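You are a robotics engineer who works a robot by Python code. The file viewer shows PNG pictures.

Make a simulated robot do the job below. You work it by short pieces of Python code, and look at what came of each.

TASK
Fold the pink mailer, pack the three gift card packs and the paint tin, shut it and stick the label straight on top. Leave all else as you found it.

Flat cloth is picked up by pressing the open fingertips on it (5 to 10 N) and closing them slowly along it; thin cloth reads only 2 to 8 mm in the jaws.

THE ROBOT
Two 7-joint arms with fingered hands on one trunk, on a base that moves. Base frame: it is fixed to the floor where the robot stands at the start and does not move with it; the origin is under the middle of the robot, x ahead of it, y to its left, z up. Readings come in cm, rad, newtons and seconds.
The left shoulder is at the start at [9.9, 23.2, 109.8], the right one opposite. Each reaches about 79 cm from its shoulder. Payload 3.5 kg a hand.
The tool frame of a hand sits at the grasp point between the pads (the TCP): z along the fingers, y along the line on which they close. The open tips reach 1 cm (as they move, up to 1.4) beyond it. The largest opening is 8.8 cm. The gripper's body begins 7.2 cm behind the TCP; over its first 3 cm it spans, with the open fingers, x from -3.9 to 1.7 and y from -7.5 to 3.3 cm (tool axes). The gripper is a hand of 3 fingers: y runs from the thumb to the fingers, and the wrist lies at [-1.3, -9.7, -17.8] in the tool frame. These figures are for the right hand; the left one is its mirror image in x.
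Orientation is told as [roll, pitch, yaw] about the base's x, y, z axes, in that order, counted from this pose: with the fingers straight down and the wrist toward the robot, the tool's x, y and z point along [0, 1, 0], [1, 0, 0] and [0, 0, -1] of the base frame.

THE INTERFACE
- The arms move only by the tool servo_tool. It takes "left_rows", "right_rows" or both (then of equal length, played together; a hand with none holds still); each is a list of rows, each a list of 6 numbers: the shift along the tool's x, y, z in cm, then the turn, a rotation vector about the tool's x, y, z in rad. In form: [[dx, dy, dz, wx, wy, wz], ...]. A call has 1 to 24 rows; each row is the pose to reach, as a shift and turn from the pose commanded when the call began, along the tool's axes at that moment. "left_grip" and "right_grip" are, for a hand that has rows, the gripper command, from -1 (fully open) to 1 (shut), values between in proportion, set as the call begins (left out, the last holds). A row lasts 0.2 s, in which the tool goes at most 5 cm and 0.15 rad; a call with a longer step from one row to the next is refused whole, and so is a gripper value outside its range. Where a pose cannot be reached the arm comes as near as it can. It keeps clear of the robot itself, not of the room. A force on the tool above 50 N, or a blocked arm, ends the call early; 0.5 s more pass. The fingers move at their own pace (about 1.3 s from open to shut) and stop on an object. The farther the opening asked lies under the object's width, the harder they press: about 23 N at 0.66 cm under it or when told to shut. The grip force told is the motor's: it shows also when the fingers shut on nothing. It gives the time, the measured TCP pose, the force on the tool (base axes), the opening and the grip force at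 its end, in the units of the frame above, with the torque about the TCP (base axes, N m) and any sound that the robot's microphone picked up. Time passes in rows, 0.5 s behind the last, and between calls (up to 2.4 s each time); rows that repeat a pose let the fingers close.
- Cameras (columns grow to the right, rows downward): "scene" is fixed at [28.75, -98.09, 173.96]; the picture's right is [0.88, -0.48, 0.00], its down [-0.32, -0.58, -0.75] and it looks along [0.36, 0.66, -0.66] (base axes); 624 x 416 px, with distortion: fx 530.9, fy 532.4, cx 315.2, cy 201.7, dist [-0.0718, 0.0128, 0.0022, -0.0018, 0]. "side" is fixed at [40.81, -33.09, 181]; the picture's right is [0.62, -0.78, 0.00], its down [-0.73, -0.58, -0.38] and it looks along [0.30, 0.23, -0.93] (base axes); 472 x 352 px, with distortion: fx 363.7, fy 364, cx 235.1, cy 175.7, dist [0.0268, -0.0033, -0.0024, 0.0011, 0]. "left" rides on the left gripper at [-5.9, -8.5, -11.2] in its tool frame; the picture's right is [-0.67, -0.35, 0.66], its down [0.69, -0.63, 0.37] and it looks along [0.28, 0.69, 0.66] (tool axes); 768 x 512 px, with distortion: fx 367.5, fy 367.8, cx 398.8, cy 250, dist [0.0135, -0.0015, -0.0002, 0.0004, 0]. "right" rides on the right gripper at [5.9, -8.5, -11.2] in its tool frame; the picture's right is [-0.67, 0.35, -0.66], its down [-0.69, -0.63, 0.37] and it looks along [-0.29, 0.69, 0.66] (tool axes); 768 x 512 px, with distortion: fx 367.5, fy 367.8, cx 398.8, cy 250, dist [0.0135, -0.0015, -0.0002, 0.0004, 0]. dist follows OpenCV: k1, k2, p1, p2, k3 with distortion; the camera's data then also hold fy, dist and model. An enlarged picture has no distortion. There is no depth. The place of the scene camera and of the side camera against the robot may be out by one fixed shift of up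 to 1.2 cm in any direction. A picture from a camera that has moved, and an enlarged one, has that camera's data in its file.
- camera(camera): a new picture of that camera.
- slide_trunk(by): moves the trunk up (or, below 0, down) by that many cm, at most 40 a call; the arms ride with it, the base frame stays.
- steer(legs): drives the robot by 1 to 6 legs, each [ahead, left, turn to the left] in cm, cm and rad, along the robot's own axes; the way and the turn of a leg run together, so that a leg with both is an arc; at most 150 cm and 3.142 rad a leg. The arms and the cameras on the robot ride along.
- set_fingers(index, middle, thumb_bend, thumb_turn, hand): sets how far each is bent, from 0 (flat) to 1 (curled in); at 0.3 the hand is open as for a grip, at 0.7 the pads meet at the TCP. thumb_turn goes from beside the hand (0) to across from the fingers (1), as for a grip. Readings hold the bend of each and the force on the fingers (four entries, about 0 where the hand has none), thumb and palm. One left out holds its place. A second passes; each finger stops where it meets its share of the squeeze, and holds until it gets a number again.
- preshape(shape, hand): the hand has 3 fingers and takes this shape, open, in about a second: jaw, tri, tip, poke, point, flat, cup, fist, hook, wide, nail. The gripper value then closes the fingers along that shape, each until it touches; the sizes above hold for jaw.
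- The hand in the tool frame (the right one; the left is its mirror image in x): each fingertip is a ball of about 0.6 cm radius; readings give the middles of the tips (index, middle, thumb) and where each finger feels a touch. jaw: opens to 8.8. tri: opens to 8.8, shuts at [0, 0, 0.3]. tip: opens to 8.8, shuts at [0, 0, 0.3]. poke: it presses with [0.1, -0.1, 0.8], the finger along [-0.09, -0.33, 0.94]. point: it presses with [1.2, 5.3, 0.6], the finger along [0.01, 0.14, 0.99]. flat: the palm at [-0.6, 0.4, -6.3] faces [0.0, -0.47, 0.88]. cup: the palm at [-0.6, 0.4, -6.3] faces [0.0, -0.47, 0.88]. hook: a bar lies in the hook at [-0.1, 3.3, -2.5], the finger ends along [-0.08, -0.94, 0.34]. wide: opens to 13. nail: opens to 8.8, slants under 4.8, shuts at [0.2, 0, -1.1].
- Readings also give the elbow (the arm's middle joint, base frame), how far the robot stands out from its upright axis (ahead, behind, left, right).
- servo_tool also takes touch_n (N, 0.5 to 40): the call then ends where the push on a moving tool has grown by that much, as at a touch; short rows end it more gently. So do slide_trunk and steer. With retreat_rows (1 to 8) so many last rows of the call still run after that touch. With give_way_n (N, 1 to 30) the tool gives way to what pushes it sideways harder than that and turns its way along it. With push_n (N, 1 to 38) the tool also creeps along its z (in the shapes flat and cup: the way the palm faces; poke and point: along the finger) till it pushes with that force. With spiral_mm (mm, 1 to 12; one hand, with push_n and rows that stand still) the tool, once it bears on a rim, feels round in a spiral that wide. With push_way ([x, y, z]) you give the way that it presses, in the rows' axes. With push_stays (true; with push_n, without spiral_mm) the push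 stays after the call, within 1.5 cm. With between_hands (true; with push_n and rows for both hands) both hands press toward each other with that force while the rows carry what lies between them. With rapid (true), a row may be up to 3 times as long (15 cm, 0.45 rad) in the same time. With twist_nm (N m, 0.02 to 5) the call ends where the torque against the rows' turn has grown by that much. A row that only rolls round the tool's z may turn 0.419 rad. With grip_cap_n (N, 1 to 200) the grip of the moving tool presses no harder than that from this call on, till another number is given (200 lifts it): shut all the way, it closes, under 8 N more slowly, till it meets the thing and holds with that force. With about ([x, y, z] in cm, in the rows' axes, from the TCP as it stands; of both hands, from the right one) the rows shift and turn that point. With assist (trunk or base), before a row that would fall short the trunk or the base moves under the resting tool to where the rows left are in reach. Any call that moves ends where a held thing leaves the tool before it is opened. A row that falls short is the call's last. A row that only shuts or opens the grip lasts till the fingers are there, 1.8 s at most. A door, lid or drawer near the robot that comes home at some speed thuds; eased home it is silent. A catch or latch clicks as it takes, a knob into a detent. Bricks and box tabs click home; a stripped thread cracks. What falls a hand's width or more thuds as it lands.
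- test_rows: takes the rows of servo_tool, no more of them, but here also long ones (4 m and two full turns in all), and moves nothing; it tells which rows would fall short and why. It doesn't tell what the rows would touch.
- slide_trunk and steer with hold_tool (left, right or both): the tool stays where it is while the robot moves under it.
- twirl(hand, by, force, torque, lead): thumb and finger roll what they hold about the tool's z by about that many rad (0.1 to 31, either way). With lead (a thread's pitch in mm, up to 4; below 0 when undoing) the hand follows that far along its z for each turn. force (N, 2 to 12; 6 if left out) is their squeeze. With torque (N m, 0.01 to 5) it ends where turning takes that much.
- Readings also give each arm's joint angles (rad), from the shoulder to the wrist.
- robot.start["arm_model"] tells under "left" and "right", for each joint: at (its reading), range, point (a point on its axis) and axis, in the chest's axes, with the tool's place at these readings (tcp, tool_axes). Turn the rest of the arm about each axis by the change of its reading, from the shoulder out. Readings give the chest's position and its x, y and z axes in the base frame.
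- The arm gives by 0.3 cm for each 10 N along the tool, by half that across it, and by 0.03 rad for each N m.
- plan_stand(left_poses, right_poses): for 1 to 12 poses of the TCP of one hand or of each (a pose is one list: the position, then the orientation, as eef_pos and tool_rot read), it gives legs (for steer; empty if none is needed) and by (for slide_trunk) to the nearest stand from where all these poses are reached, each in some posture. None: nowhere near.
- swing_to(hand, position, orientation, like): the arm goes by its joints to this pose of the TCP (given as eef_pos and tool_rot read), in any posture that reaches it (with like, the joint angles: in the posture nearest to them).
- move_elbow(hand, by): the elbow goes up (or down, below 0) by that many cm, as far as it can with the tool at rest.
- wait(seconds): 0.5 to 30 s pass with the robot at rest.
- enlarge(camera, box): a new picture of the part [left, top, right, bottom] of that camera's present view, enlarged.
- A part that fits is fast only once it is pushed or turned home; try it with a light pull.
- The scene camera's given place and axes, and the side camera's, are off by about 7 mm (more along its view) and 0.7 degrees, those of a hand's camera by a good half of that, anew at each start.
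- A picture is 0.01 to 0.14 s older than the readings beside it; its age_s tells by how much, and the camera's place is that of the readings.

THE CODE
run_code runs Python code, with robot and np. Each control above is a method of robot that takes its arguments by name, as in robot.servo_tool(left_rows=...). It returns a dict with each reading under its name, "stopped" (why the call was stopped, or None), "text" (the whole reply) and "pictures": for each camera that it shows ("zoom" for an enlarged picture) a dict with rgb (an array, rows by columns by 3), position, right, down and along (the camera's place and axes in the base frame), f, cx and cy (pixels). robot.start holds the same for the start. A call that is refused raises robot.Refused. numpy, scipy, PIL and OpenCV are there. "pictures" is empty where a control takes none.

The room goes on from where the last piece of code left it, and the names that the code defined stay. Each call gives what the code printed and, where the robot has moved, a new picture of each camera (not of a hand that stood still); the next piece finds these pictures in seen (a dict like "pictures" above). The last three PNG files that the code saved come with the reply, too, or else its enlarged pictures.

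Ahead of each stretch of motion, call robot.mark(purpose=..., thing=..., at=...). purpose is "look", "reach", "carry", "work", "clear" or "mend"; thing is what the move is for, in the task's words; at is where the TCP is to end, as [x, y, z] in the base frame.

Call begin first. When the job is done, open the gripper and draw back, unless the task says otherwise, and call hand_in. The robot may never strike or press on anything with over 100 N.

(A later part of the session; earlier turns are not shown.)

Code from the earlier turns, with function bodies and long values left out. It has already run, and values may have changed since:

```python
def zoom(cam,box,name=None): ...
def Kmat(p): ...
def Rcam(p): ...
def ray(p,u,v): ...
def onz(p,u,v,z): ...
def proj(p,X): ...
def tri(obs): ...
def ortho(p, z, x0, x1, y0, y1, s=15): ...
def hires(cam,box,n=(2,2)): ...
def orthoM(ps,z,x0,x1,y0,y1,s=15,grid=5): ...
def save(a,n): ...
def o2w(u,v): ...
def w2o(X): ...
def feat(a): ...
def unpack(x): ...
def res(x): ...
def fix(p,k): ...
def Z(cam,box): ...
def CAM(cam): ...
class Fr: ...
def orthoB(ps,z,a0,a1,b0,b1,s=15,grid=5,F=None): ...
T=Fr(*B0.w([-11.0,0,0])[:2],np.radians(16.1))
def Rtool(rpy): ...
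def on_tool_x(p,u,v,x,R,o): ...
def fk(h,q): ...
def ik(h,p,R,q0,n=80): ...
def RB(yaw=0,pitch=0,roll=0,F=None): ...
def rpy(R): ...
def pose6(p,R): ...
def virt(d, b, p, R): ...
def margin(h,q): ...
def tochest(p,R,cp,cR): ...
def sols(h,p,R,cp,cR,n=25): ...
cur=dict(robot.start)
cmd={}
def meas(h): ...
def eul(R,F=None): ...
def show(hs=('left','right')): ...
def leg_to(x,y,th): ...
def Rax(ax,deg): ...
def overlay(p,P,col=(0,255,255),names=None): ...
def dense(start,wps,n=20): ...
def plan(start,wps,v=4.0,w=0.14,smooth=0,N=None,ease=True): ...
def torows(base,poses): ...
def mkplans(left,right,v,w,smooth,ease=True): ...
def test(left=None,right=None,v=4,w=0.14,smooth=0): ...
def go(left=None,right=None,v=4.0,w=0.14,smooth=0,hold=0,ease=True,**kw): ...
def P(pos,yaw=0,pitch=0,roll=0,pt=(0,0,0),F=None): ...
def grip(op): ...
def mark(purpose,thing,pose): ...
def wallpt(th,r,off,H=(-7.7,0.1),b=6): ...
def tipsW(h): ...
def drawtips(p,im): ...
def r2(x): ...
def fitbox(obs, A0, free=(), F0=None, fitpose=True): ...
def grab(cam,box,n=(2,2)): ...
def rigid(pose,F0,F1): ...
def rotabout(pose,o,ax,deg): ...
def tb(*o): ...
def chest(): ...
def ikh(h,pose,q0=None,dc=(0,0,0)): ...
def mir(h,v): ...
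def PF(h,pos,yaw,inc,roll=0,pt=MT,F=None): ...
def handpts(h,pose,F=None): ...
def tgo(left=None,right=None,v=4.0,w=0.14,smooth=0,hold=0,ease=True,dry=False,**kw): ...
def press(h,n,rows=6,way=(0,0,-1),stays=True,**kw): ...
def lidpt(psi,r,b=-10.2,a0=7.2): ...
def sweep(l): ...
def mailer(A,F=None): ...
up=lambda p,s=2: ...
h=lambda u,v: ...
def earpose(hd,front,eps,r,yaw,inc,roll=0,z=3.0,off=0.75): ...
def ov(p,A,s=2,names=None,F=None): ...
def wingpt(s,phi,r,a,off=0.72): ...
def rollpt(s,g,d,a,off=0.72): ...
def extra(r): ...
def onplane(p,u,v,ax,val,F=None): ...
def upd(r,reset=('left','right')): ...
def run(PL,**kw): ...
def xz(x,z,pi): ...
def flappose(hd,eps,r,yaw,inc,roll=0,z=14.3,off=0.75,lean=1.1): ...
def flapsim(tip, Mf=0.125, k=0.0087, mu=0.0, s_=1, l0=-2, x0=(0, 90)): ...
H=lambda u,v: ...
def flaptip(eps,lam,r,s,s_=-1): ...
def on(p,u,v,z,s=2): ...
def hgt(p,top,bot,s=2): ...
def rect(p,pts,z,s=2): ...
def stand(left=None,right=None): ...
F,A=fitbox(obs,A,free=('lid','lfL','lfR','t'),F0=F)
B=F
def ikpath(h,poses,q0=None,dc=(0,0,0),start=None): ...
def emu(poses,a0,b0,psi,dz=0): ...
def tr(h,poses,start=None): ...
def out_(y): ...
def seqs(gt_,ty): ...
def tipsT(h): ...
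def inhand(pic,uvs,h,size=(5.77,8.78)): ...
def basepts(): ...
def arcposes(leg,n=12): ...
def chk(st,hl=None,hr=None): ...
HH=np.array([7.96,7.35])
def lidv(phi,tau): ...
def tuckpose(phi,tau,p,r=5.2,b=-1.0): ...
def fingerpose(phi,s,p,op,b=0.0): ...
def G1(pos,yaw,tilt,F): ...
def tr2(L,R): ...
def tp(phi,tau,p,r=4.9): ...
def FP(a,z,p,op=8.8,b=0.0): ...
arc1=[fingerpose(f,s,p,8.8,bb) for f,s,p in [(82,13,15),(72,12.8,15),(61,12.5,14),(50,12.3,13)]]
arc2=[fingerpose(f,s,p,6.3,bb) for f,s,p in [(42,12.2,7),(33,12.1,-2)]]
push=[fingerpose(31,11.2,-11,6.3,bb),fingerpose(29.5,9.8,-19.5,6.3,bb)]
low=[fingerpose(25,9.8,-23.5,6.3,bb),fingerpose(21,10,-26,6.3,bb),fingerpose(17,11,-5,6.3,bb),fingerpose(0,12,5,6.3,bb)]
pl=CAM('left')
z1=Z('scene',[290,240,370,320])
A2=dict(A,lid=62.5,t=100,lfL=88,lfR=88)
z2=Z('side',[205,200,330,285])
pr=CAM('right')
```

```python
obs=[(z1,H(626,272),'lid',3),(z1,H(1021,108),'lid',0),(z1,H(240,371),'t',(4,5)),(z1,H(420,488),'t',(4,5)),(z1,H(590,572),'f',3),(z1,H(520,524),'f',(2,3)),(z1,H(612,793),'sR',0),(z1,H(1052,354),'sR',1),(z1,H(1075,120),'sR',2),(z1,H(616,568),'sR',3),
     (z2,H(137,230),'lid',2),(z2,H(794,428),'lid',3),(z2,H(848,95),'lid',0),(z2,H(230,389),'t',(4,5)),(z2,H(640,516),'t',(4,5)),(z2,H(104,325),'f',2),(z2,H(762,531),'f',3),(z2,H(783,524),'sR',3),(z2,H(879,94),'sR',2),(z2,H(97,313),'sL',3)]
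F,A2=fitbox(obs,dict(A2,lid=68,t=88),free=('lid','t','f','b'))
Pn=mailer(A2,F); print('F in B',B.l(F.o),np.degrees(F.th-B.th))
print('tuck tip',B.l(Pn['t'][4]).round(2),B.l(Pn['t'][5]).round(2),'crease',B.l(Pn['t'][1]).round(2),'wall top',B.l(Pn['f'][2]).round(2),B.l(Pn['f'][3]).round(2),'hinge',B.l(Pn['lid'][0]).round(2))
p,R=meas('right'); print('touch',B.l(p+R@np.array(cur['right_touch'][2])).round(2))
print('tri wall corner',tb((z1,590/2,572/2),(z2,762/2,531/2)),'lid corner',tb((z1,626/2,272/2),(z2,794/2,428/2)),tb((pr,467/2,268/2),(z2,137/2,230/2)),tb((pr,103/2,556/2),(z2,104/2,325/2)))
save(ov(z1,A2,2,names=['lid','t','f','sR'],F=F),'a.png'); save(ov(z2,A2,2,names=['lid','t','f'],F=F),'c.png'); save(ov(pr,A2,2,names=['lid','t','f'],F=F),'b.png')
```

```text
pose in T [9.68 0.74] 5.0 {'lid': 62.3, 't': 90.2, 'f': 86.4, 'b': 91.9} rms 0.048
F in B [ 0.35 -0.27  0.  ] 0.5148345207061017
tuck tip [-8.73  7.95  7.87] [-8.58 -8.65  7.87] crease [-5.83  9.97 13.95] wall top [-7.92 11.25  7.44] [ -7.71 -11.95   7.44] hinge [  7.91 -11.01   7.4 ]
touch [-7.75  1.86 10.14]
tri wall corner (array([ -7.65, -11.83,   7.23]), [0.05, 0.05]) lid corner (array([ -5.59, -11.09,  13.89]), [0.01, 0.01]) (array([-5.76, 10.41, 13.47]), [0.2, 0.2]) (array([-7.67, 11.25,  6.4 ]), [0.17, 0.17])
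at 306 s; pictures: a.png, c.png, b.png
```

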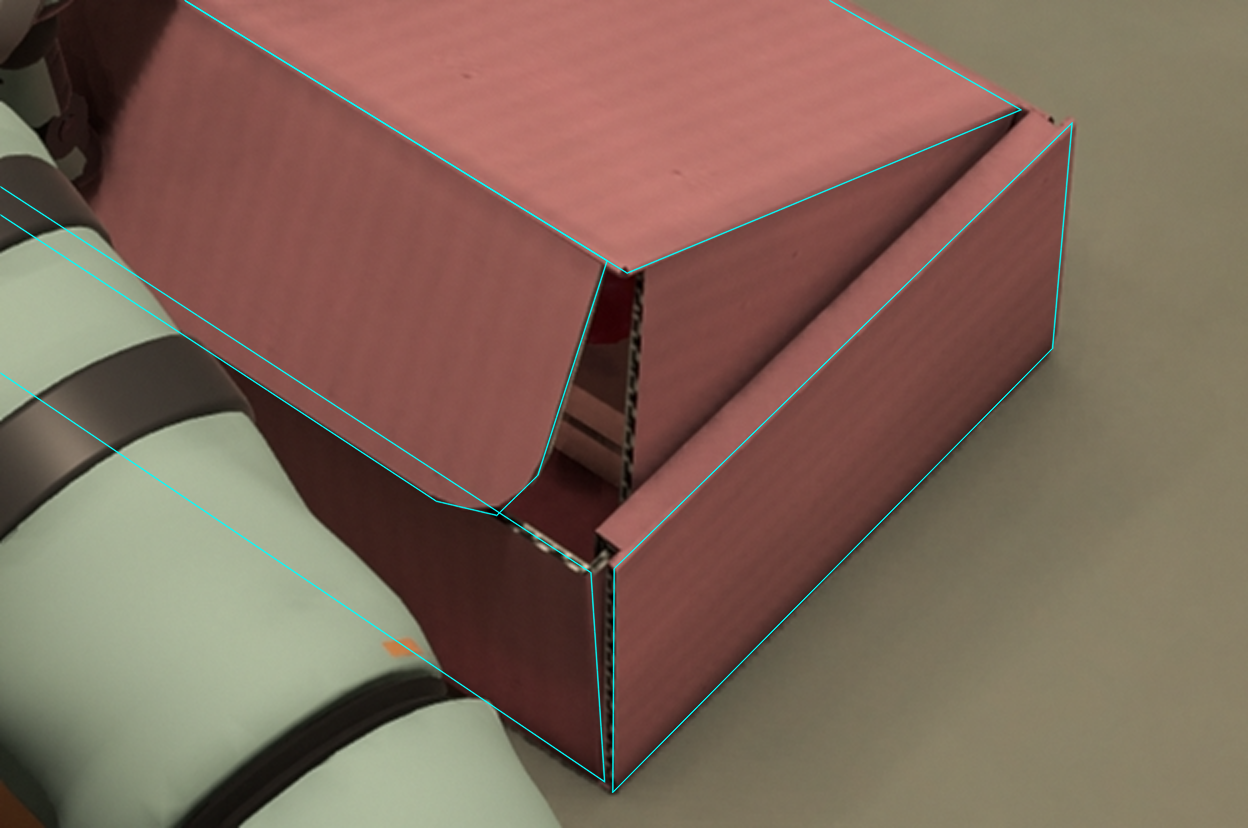

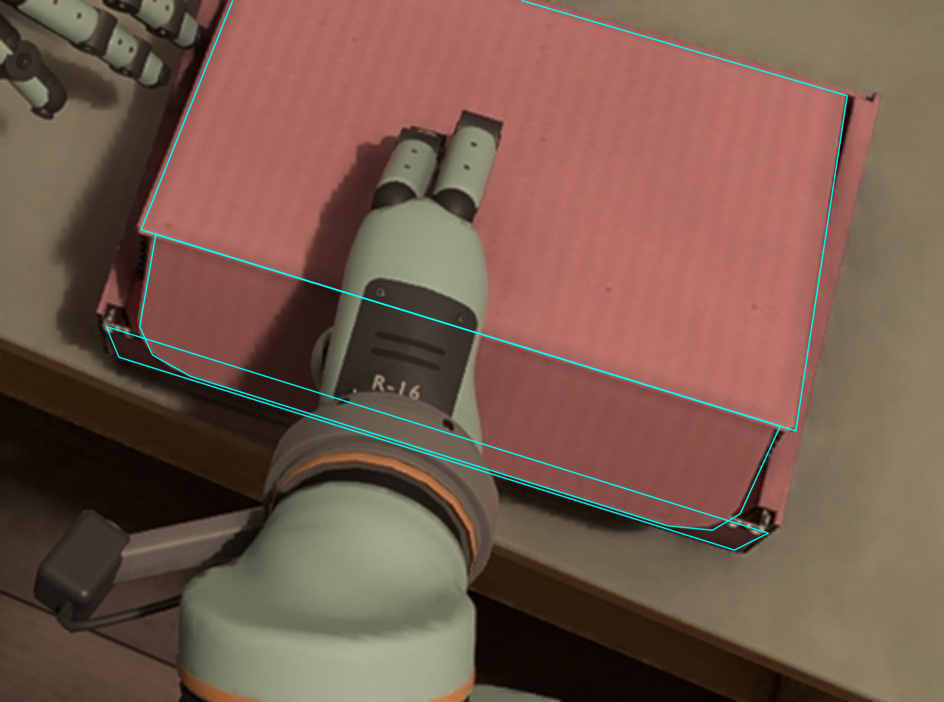

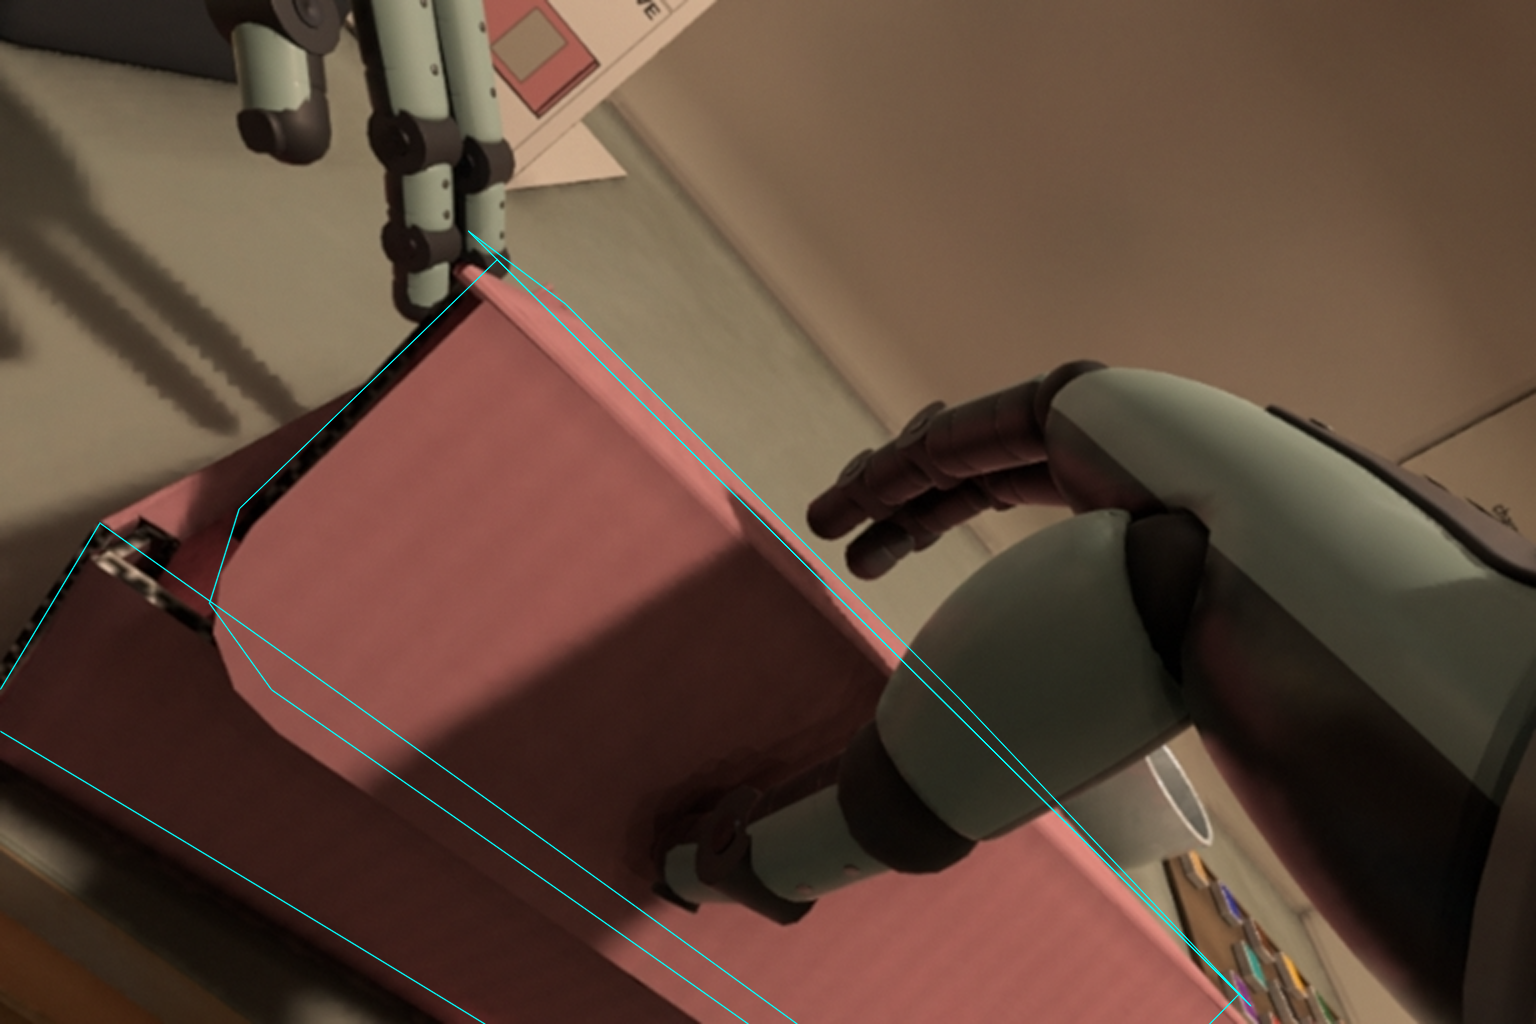

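```python
Bold=B; cmd['right']=meas('right'); p0,R0=cmd['right']
t1=(p0+B.R@np.array([0.7,0,0.45]),R0); t2=(p0+B.R@np.array([1.45,0,0.5]),R0)
r=go(right=[t1,t2],v=0.4,smooth=0)
show()
z1=Z('scene',[290,240,370,320]); A3=dict(A2,lid=59.5,t=102); z2=Z('side',[205,200,330,285]); pr=CAM('right')
save(ov(z1,A3,2,names=['lid','t','f'],F=F),'a.png'); save(up(pr,2),'b.png'); save(ov(z2,A3,2,names=['lid','t','f'],F=F),'c.png')
```

```text
>> ["right joints allow a turn about the tool's z of: [1.047, -5.585]"]
t 307.5 stopped: None []
left tcp [ 1.32 20.97  8.09] ypr [-87.4  12.4   0.1] F [1.29 2.29 8.8 ] open 8.04 gf 0.0 ff [0.1, 9.5, 0.0, 0.1, 0.1, 0.0]
   tips [ 0.67 12.52  8.32] [ 2.66 11.94  7.85] [-1.84 15.4  10.93] q [ 1.49  0.89 -1.6   1.56  2.11 -0.96 -0.38] el [-14.  48.  38.]
right tcp [-2.67  1.95 12.31] ypr [  0.2 -18.7   0.1] F [-5.01 -1.11  1.7 ] open 6.12 gf 0.1 ff [0.0, 0.0, 0.1, 0.0, 4.5, 0.0]
   tips [ 0.98  2.38 13.17] [ 1.05  1.07 13.22] [-6.22  1.84 10.97] q [ 0.79  0.63 -0.94  2.19  0.65 -1.92  1.83] el [-26. -26.  20.]
at 308 s; pictures: scene, right, side, a.png, b.png, c.png
```

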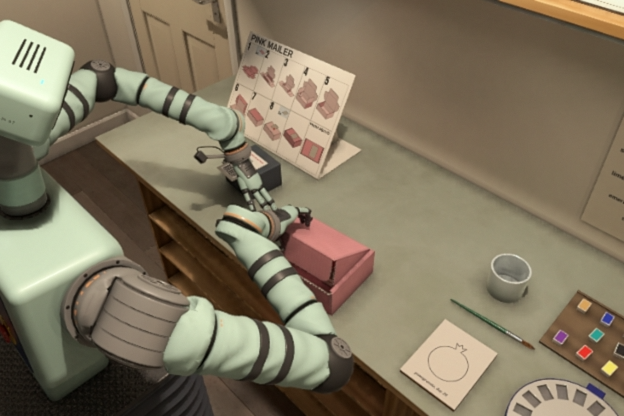

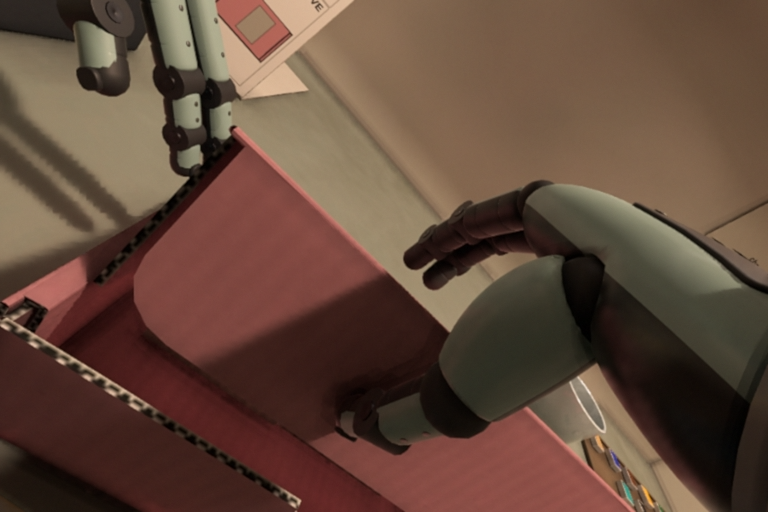

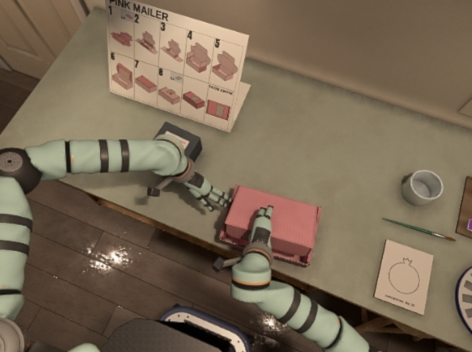

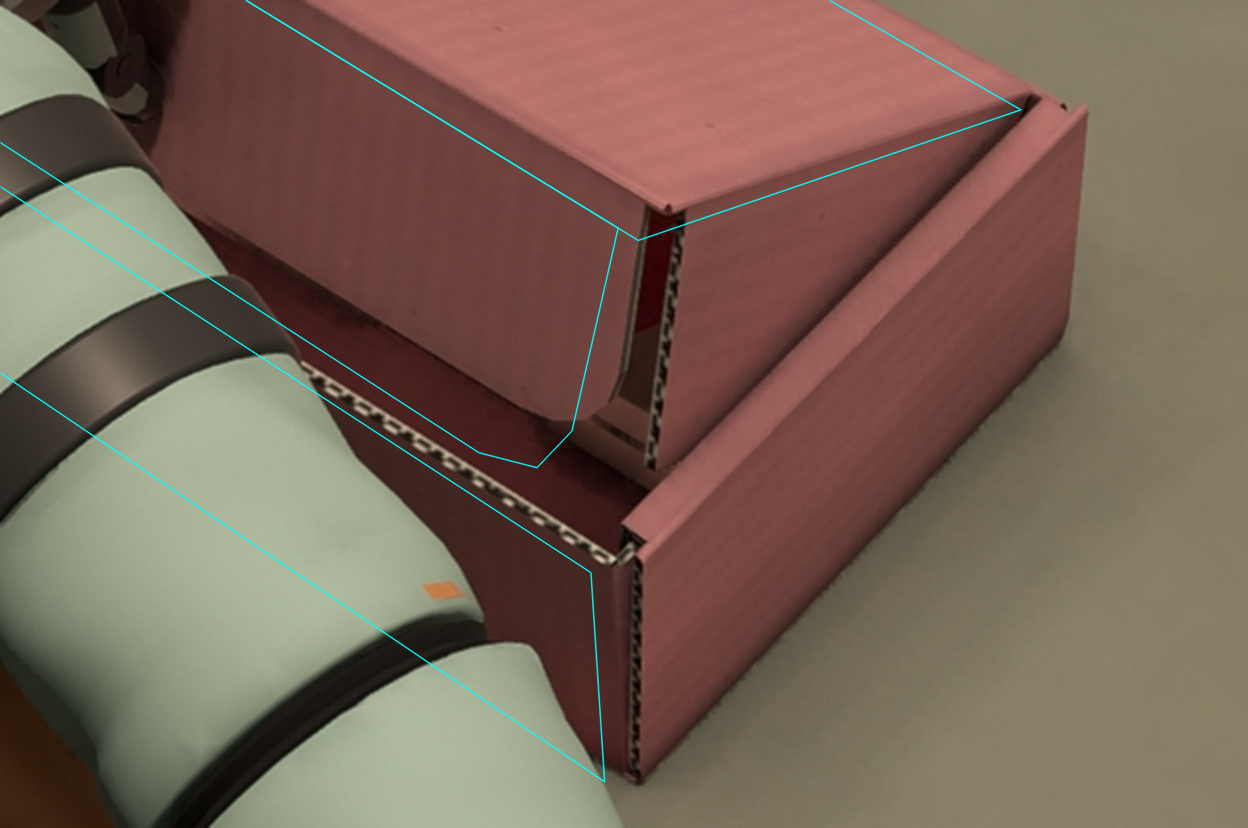

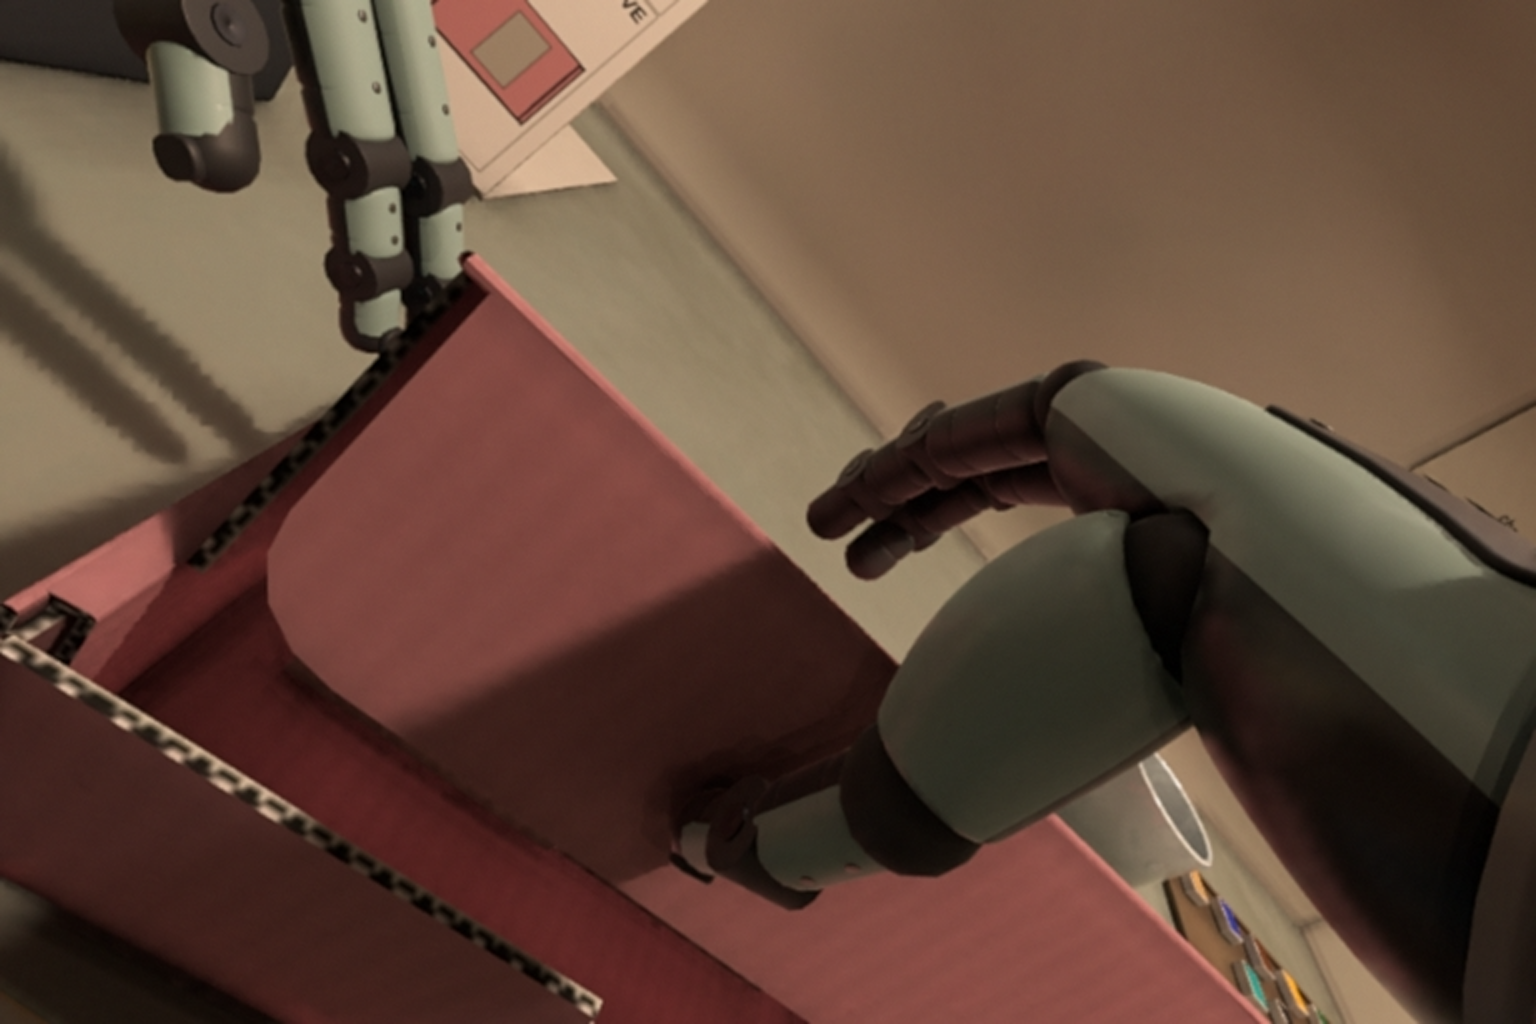

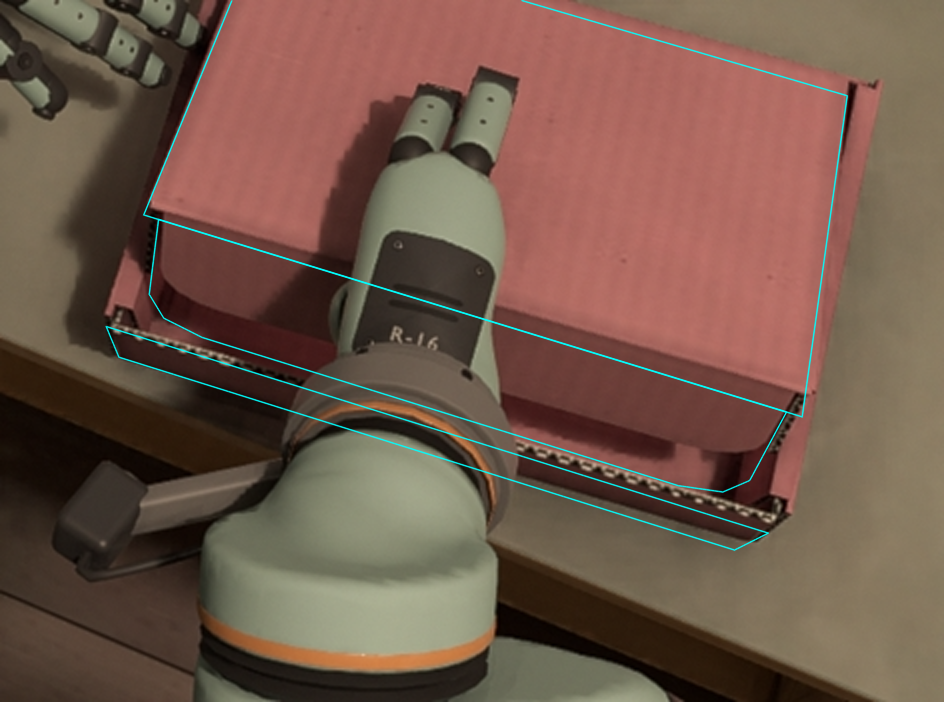

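```python
p0,R0=cmd['right']
t1=(p0+B.R@np.array([-0.45,0,-1.1]),R0); t2=(p0+B.R@np.array([-0.95,0,-2.2]),R0)
r=go(right=[t1,t2],v=0.55,smooth=0)
show()
z1=Z('scene',[290,240,370,320]); z2=Z('side',[205,190,330,285]); pr=CAM('right')
save(up(z1,2),'a.png'); save(up(pr,2),'b.png'); save(up(z2,2),'c.png')
```

```text
>> ["right joints allow a turn about the tool's z of: [1.047, -1.396]"]
t 309.3 stopped: None []
left tcp [ 1.35 21.    8.06] ypr [-87.4  12.3   0.1] F [0.8  1.84 9.4 ] open 8.04 gf 0.0 ff [0.0, 10.6, 0.0, 0.0, 0.0, 0.1]
   tips [ 0.68 12.56  8.31] [ 2.67 11.97  7.84] [-1.82 15.44 10.91] q [ 1.49  0.89 -1.6   1.56  2.11 -0.96 -0.38] el [-14.  48.  38.]
right tcp [-3.48  1.92 10.3 ] ypr [  0.1 -19.   -0. ] F [-2.28 -0.96  2.8 ] open 6.27 gf 0.0 ff [0.8, 1.4, 0.0, 0.1, 2.1, 0.0]
   tips [ 0.31  2.39 11.25] [ 0.33  1.05 11.23] [-7.06  1.97  8.87] q [ 0.74  0.63 -0.99  2.18  0.56 -1.87  1.83] el [-27. -26.  18.]
at 309 s; pictures: scene, right, side, a.png, b.png, c.png
```

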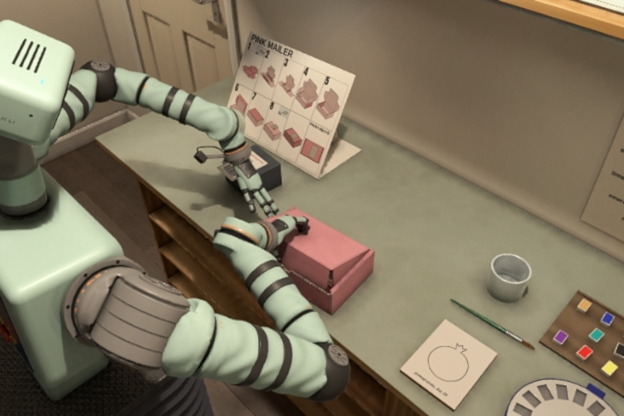

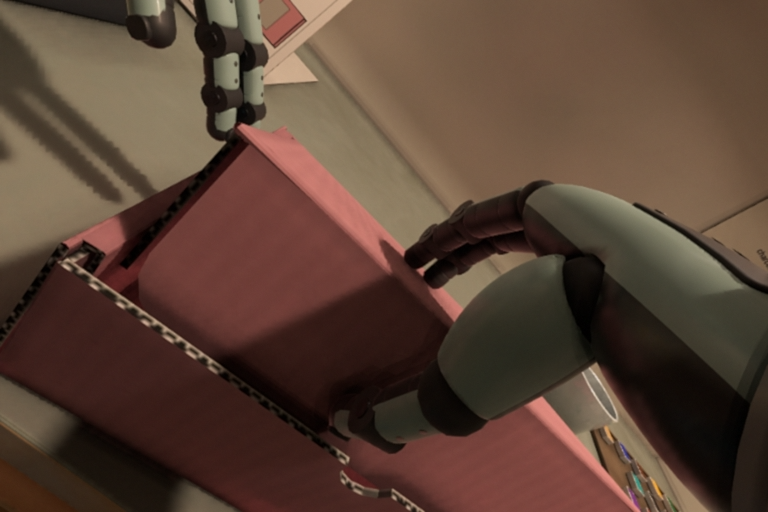

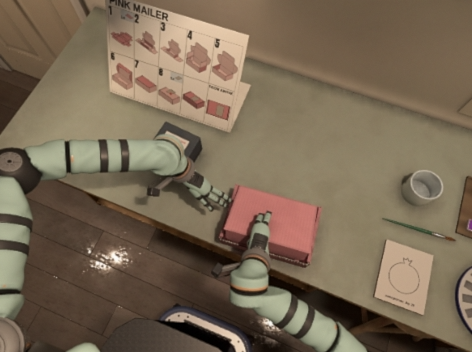

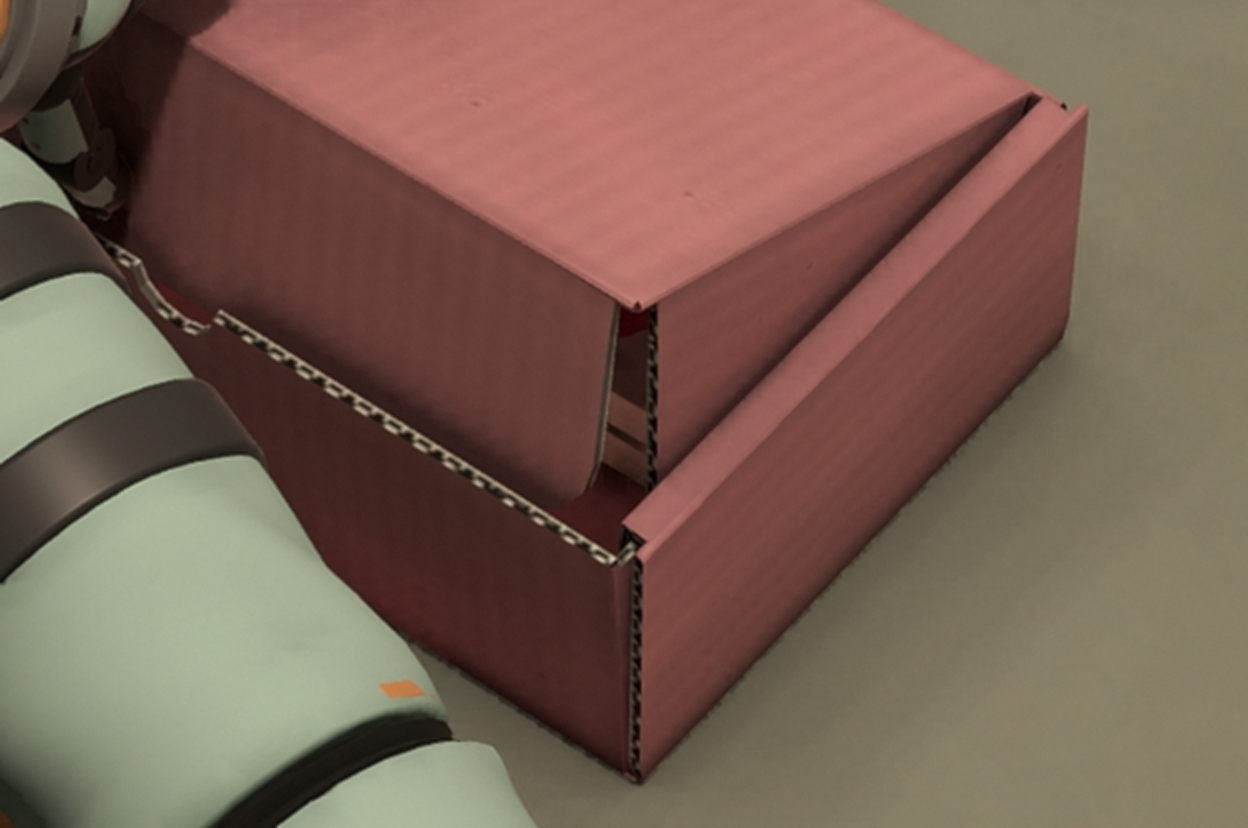

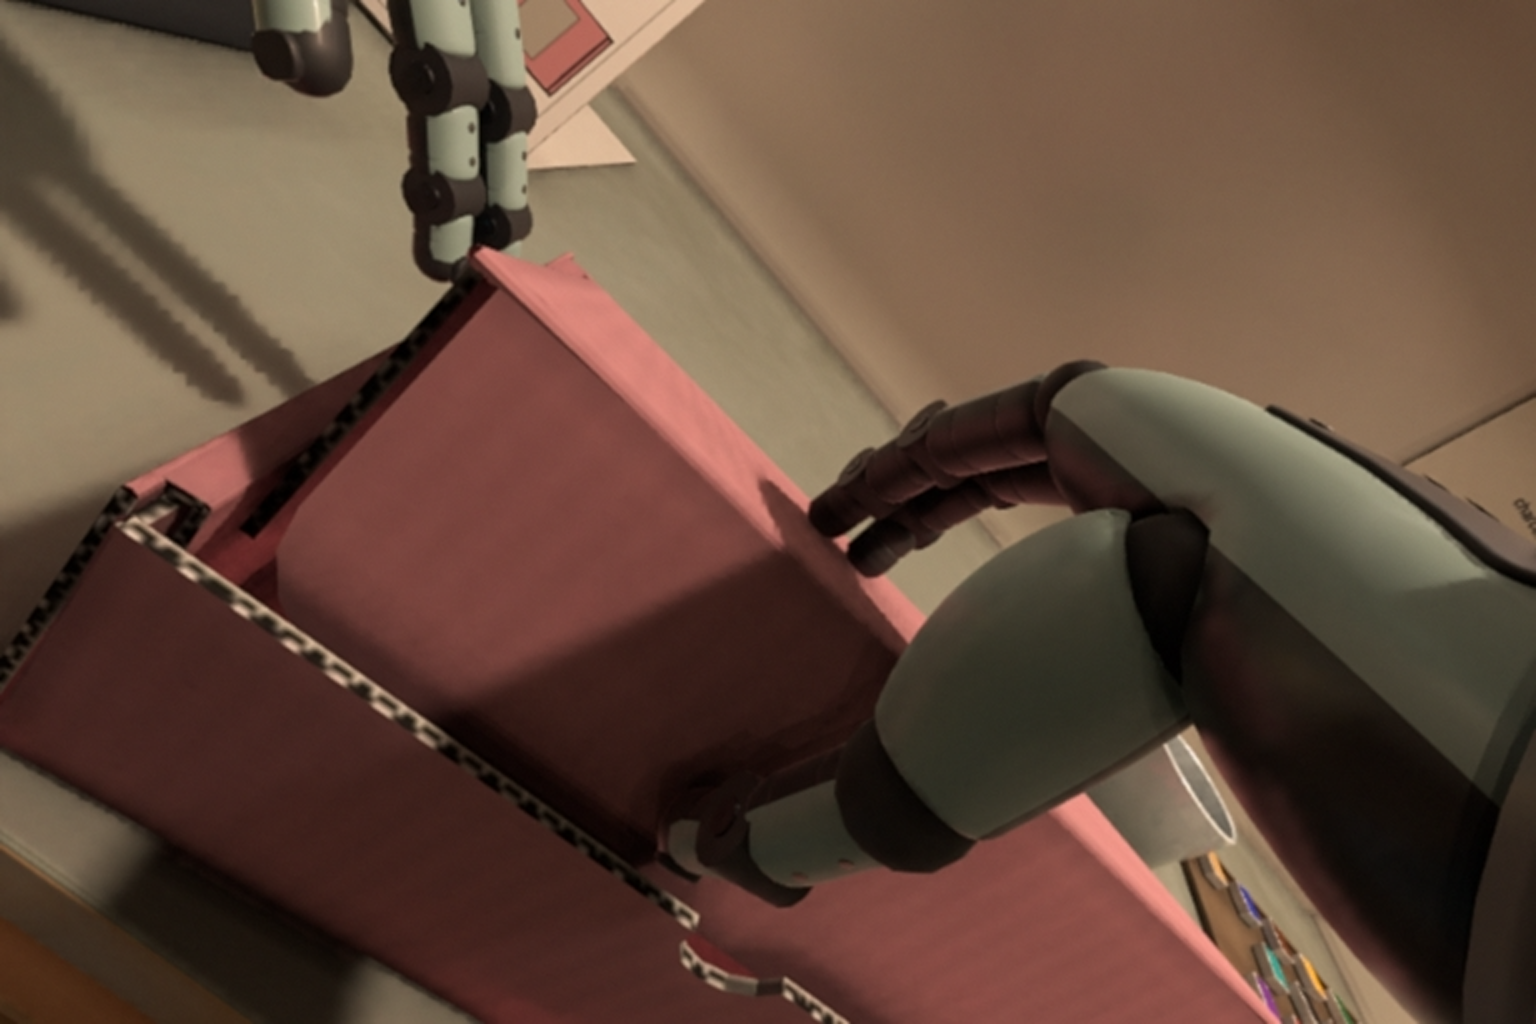

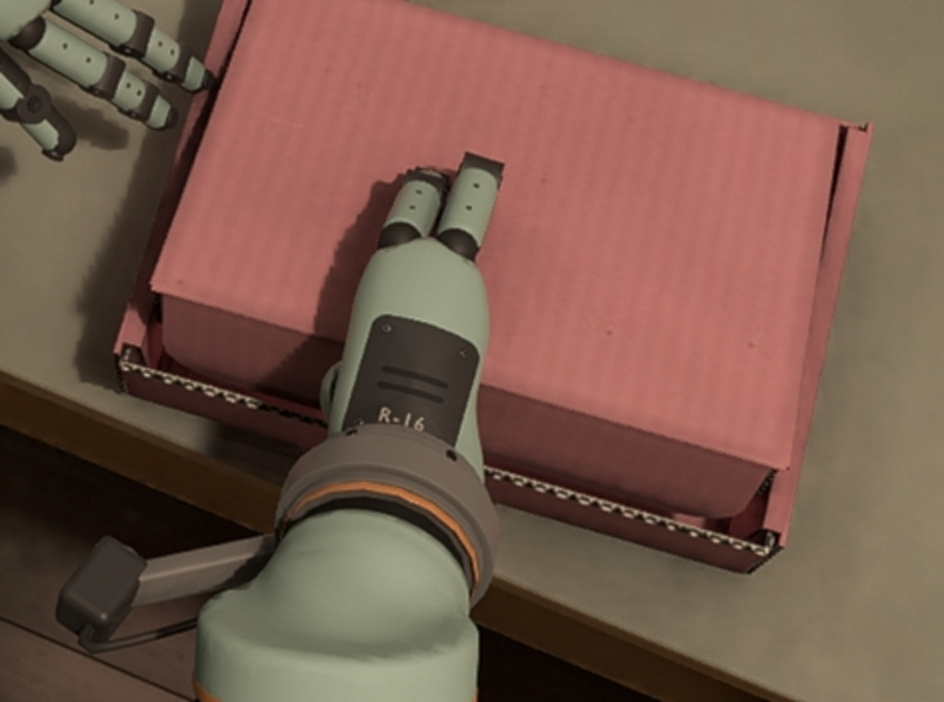

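```python
show()
print(HH)
print(A, A2)
p=CAM('scene'); p2=CAM('side')
```

```text
t 309.3 stopped: None []
left tcp [ 1.35 21.    8.06] ypr [-87.4  12.3   0.1] F [0.8  1.84 9.4 ] open 8.04 gf 0.0 ff [0.0, 10.6, 0.0, 0.0, 0.0, 0.1]
   tips [ 0.68 12.56  8.31] [ 2.67 11.97  7.84] [-1.82 15.44 10.91] q [ 1.49  0.89 -1.6   1.56  2.11 -0.96 -0.38] el [-14.  48.  38.]
right tcp [-3.48  1.92 10.3 ] ypr [  0.1 -19.   -0. ] F [-2.28 -0.96  2.8 ] open 6.27 gf 0.0 ff [0.8, 1.4, 0.0, 0.1, 2.1, 0.0]
   tips [ 0.31  2.39 11.25] [ 0.33  1.05 11.23] [-7.06  1.97  8.87] q [ 0.74  0.63 -0.99  2.18  0.56 -1.87  1.83] el [-27. -26.  18.]
[7.96 7.35]
{'f': 88, 'b': 88, 'lid': np.float64(2.5562522997536052), 'beR': 90, 'lfR': np.float64(87.94381346984588), 'feR': 90, 'sR': 90, 'iR': 180, 'beL': 92, 'feL': 90, 'sL': 90, 'iL': 180, 'lfL': np.float64(86.83995255408098), 't': np.float64(-1.8170333435972503)} {'f': np.float64(86.3947204290656), 'b': np.float64(91.8747779010627), 'lid': np.float64(62.2907730697563), 'beR': 90, 'lfR': 88, 'feR': 90, 'sR': 90, 'iR': 180, 'beL': 92, 'feL': 90, 'sL': 90, 'iL': 180, 'lfL': 88, 't': np.float64(90.19262385563256)}
at 309 s; pictures: none, as the robot has not moved
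```

```python
ps=CAM('scene'); pd=CAM('side'); pl=CAM('left'); pr=CAM('right')
im=np.hstack([up(pl,1) if False else pl['rgb'], pr['rgb']])
save(im,'hands.png')
save(up(ps,2),'scene.png'); save(up(pd,2),'side.png')
```

```text
at 309 s; pictures: hands.png, scene.png, side.png
```

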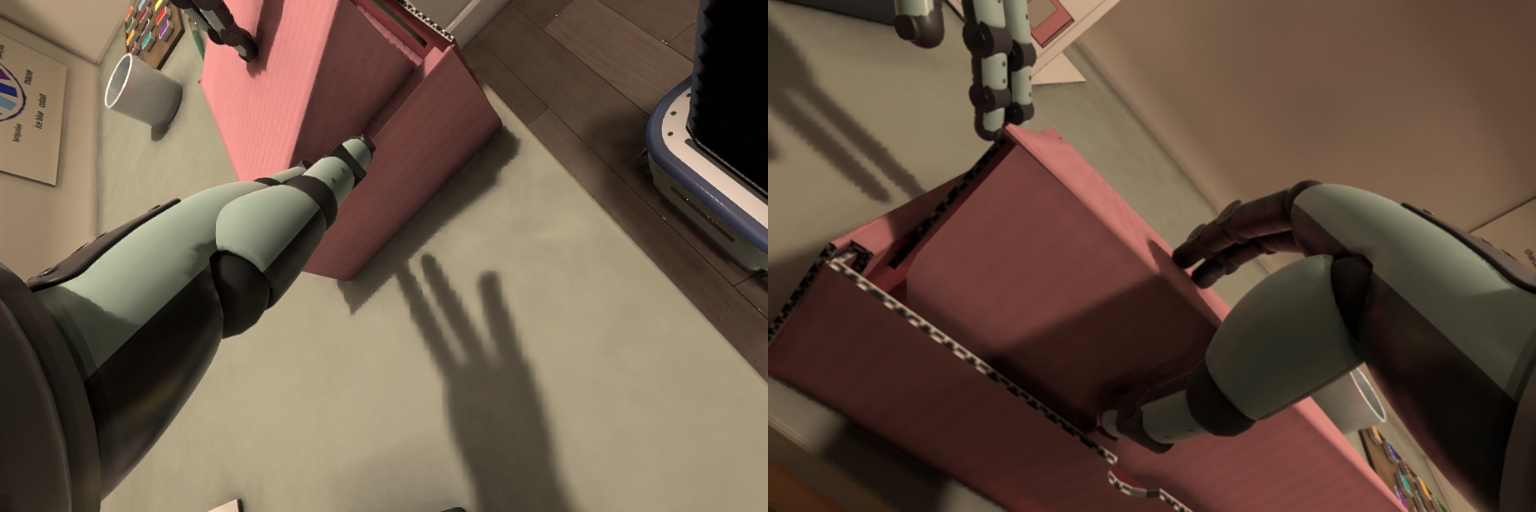

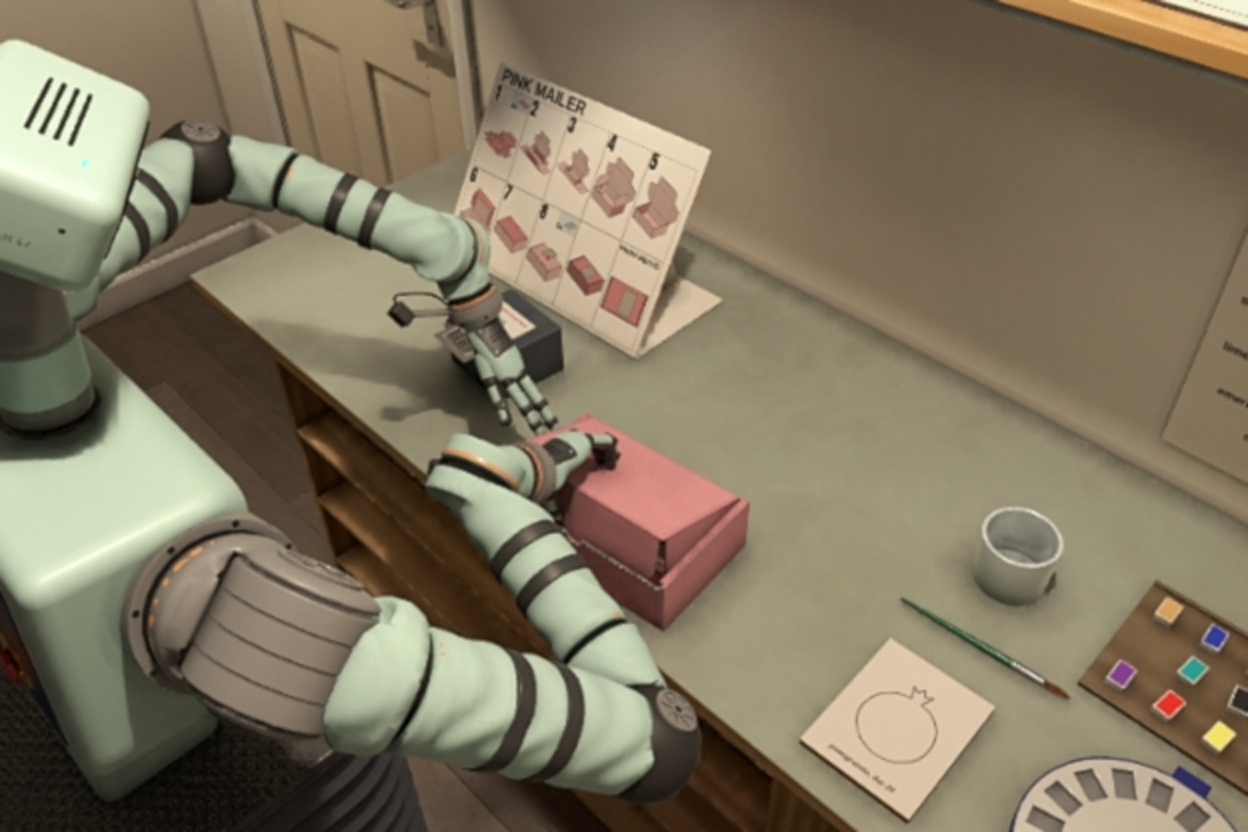

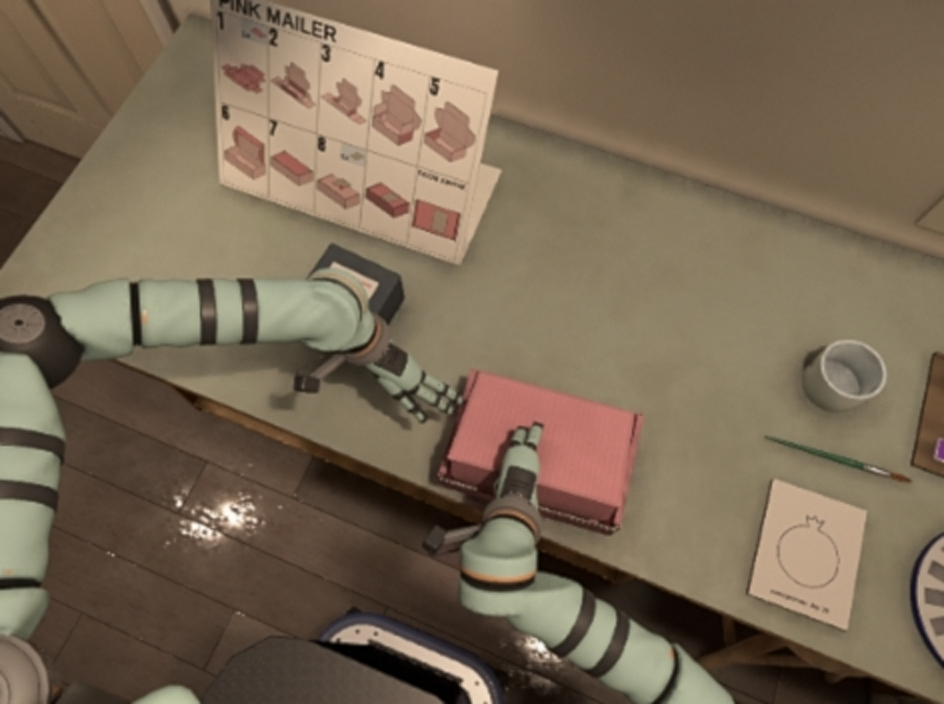

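```python
print(type(cmd['right']), cmd['right'])
print(fingerpose(21,8.2,-19,6.4,1.9))
print(meas('right'))
def desc(h,pose,Fr=B):
    try:
        return handpts(h,pose,Fr)
    except Exception as e:
        return e
print(desc('right',fingerpose(21,8.2,-19,6.4,1.9)))
print(desc('right',fingerpose(0,11,5,8.8,1.9)))
print(B, T, F)
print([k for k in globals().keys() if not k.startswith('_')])
```

```text
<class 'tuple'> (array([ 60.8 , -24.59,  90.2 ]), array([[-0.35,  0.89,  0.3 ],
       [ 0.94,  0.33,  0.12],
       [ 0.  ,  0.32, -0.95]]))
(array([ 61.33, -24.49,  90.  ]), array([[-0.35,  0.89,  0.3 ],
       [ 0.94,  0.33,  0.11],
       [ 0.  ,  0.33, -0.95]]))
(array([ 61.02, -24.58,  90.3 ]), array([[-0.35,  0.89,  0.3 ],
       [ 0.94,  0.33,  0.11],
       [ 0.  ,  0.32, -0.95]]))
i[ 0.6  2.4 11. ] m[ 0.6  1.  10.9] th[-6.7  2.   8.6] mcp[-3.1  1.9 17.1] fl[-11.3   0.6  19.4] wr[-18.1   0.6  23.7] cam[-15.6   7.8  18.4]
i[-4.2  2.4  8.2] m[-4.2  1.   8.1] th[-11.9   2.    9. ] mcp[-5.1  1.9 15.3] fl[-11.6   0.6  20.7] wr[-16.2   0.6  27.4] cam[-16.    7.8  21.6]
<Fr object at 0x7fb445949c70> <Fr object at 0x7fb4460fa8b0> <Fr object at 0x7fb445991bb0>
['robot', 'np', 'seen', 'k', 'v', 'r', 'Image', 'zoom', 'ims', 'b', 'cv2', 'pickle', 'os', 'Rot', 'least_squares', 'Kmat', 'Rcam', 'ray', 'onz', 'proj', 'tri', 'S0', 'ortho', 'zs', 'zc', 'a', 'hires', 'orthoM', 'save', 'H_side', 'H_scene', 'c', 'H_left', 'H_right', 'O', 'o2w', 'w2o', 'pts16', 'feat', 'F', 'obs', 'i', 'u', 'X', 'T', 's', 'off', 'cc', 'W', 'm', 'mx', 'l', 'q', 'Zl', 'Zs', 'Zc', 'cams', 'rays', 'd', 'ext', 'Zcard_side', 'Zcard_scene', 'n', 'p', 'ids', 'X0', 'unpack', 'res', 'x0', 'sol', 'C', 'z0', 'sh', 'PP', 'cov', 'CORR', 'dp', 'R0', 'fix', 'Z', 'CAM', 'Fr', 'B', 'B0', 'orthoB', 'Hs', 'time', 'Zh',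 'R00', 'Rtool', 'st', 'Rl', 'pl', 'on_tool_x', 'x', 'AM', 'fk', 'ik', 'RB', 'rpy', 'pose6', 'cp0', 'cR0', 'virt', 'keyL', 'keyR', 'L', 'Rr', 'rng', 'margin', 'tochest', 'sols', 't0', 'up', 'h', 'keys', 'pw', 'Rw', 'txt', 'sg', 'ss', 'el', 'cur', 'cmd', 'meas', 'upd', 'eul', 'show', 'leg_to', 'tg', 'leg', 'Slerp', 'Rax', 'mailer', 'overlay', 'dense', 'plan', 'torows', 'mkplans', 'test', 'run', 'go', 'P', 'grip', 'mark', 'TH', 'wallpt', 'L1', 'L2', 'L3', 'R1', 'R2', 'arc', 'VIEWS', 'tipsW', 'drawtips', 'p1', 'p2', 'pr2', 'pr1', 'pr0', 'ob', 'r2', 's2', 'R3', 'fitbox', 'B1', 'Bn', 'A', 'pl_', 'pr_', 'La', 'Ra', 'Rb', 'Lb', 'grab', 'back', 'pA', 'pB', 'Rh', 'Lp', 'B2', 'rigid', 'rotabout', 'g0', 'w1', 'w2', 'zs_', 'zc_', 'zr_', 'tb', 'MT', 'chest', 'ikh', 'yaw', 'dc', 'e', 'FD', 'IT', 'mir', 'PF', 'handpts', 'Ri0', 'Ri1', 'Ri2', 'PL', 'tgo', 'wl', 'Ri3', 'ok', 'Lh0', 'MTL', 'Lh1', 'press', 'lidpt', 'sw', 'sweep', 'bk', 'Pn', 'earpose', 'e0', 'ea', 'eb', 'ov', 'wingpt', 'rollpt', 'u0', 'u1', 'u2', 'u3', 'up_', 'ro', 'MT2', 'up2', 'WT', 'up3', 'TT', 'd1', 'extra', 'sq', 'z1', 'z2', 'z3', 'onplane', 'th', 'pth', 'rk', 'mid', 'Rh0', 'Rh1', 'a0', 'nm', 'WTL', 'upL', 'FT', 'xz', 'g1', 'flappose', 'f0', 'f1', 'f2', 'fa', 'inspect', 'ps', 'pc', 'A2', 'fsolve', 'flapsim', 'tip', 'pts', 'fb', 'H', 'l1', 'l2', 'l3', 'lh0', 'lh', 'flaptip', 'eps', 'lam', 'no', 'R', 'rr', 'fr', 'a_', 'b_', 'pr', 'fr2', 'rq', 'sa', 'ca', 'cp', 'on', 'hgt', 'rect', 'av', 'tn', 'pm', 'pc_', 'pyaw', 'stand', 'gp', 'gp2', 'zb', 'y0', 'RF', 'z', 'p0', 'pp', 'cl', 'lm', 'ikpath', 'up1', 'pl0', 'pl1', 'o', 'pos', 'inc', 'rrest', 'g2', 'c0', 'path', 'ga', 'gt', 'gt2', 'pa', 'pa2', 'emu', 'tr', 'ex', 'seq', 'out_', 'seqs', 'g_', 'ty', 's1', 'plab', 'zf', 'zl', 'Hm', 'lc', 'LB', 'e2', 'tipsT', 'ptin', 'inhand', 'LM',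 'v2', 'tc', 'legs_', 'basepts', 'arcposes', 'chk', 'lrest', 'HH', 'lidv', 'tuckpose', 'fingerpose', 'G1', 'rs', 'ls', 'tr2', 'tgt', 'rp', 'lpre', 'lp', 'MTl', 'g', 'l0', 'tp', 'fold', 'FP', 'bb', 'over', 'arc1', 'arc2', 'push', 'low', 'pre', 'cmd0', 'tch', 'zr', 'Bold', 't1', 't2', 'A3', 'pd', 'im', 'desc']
at 309 s; pictures: none, as the robot has not moved
```

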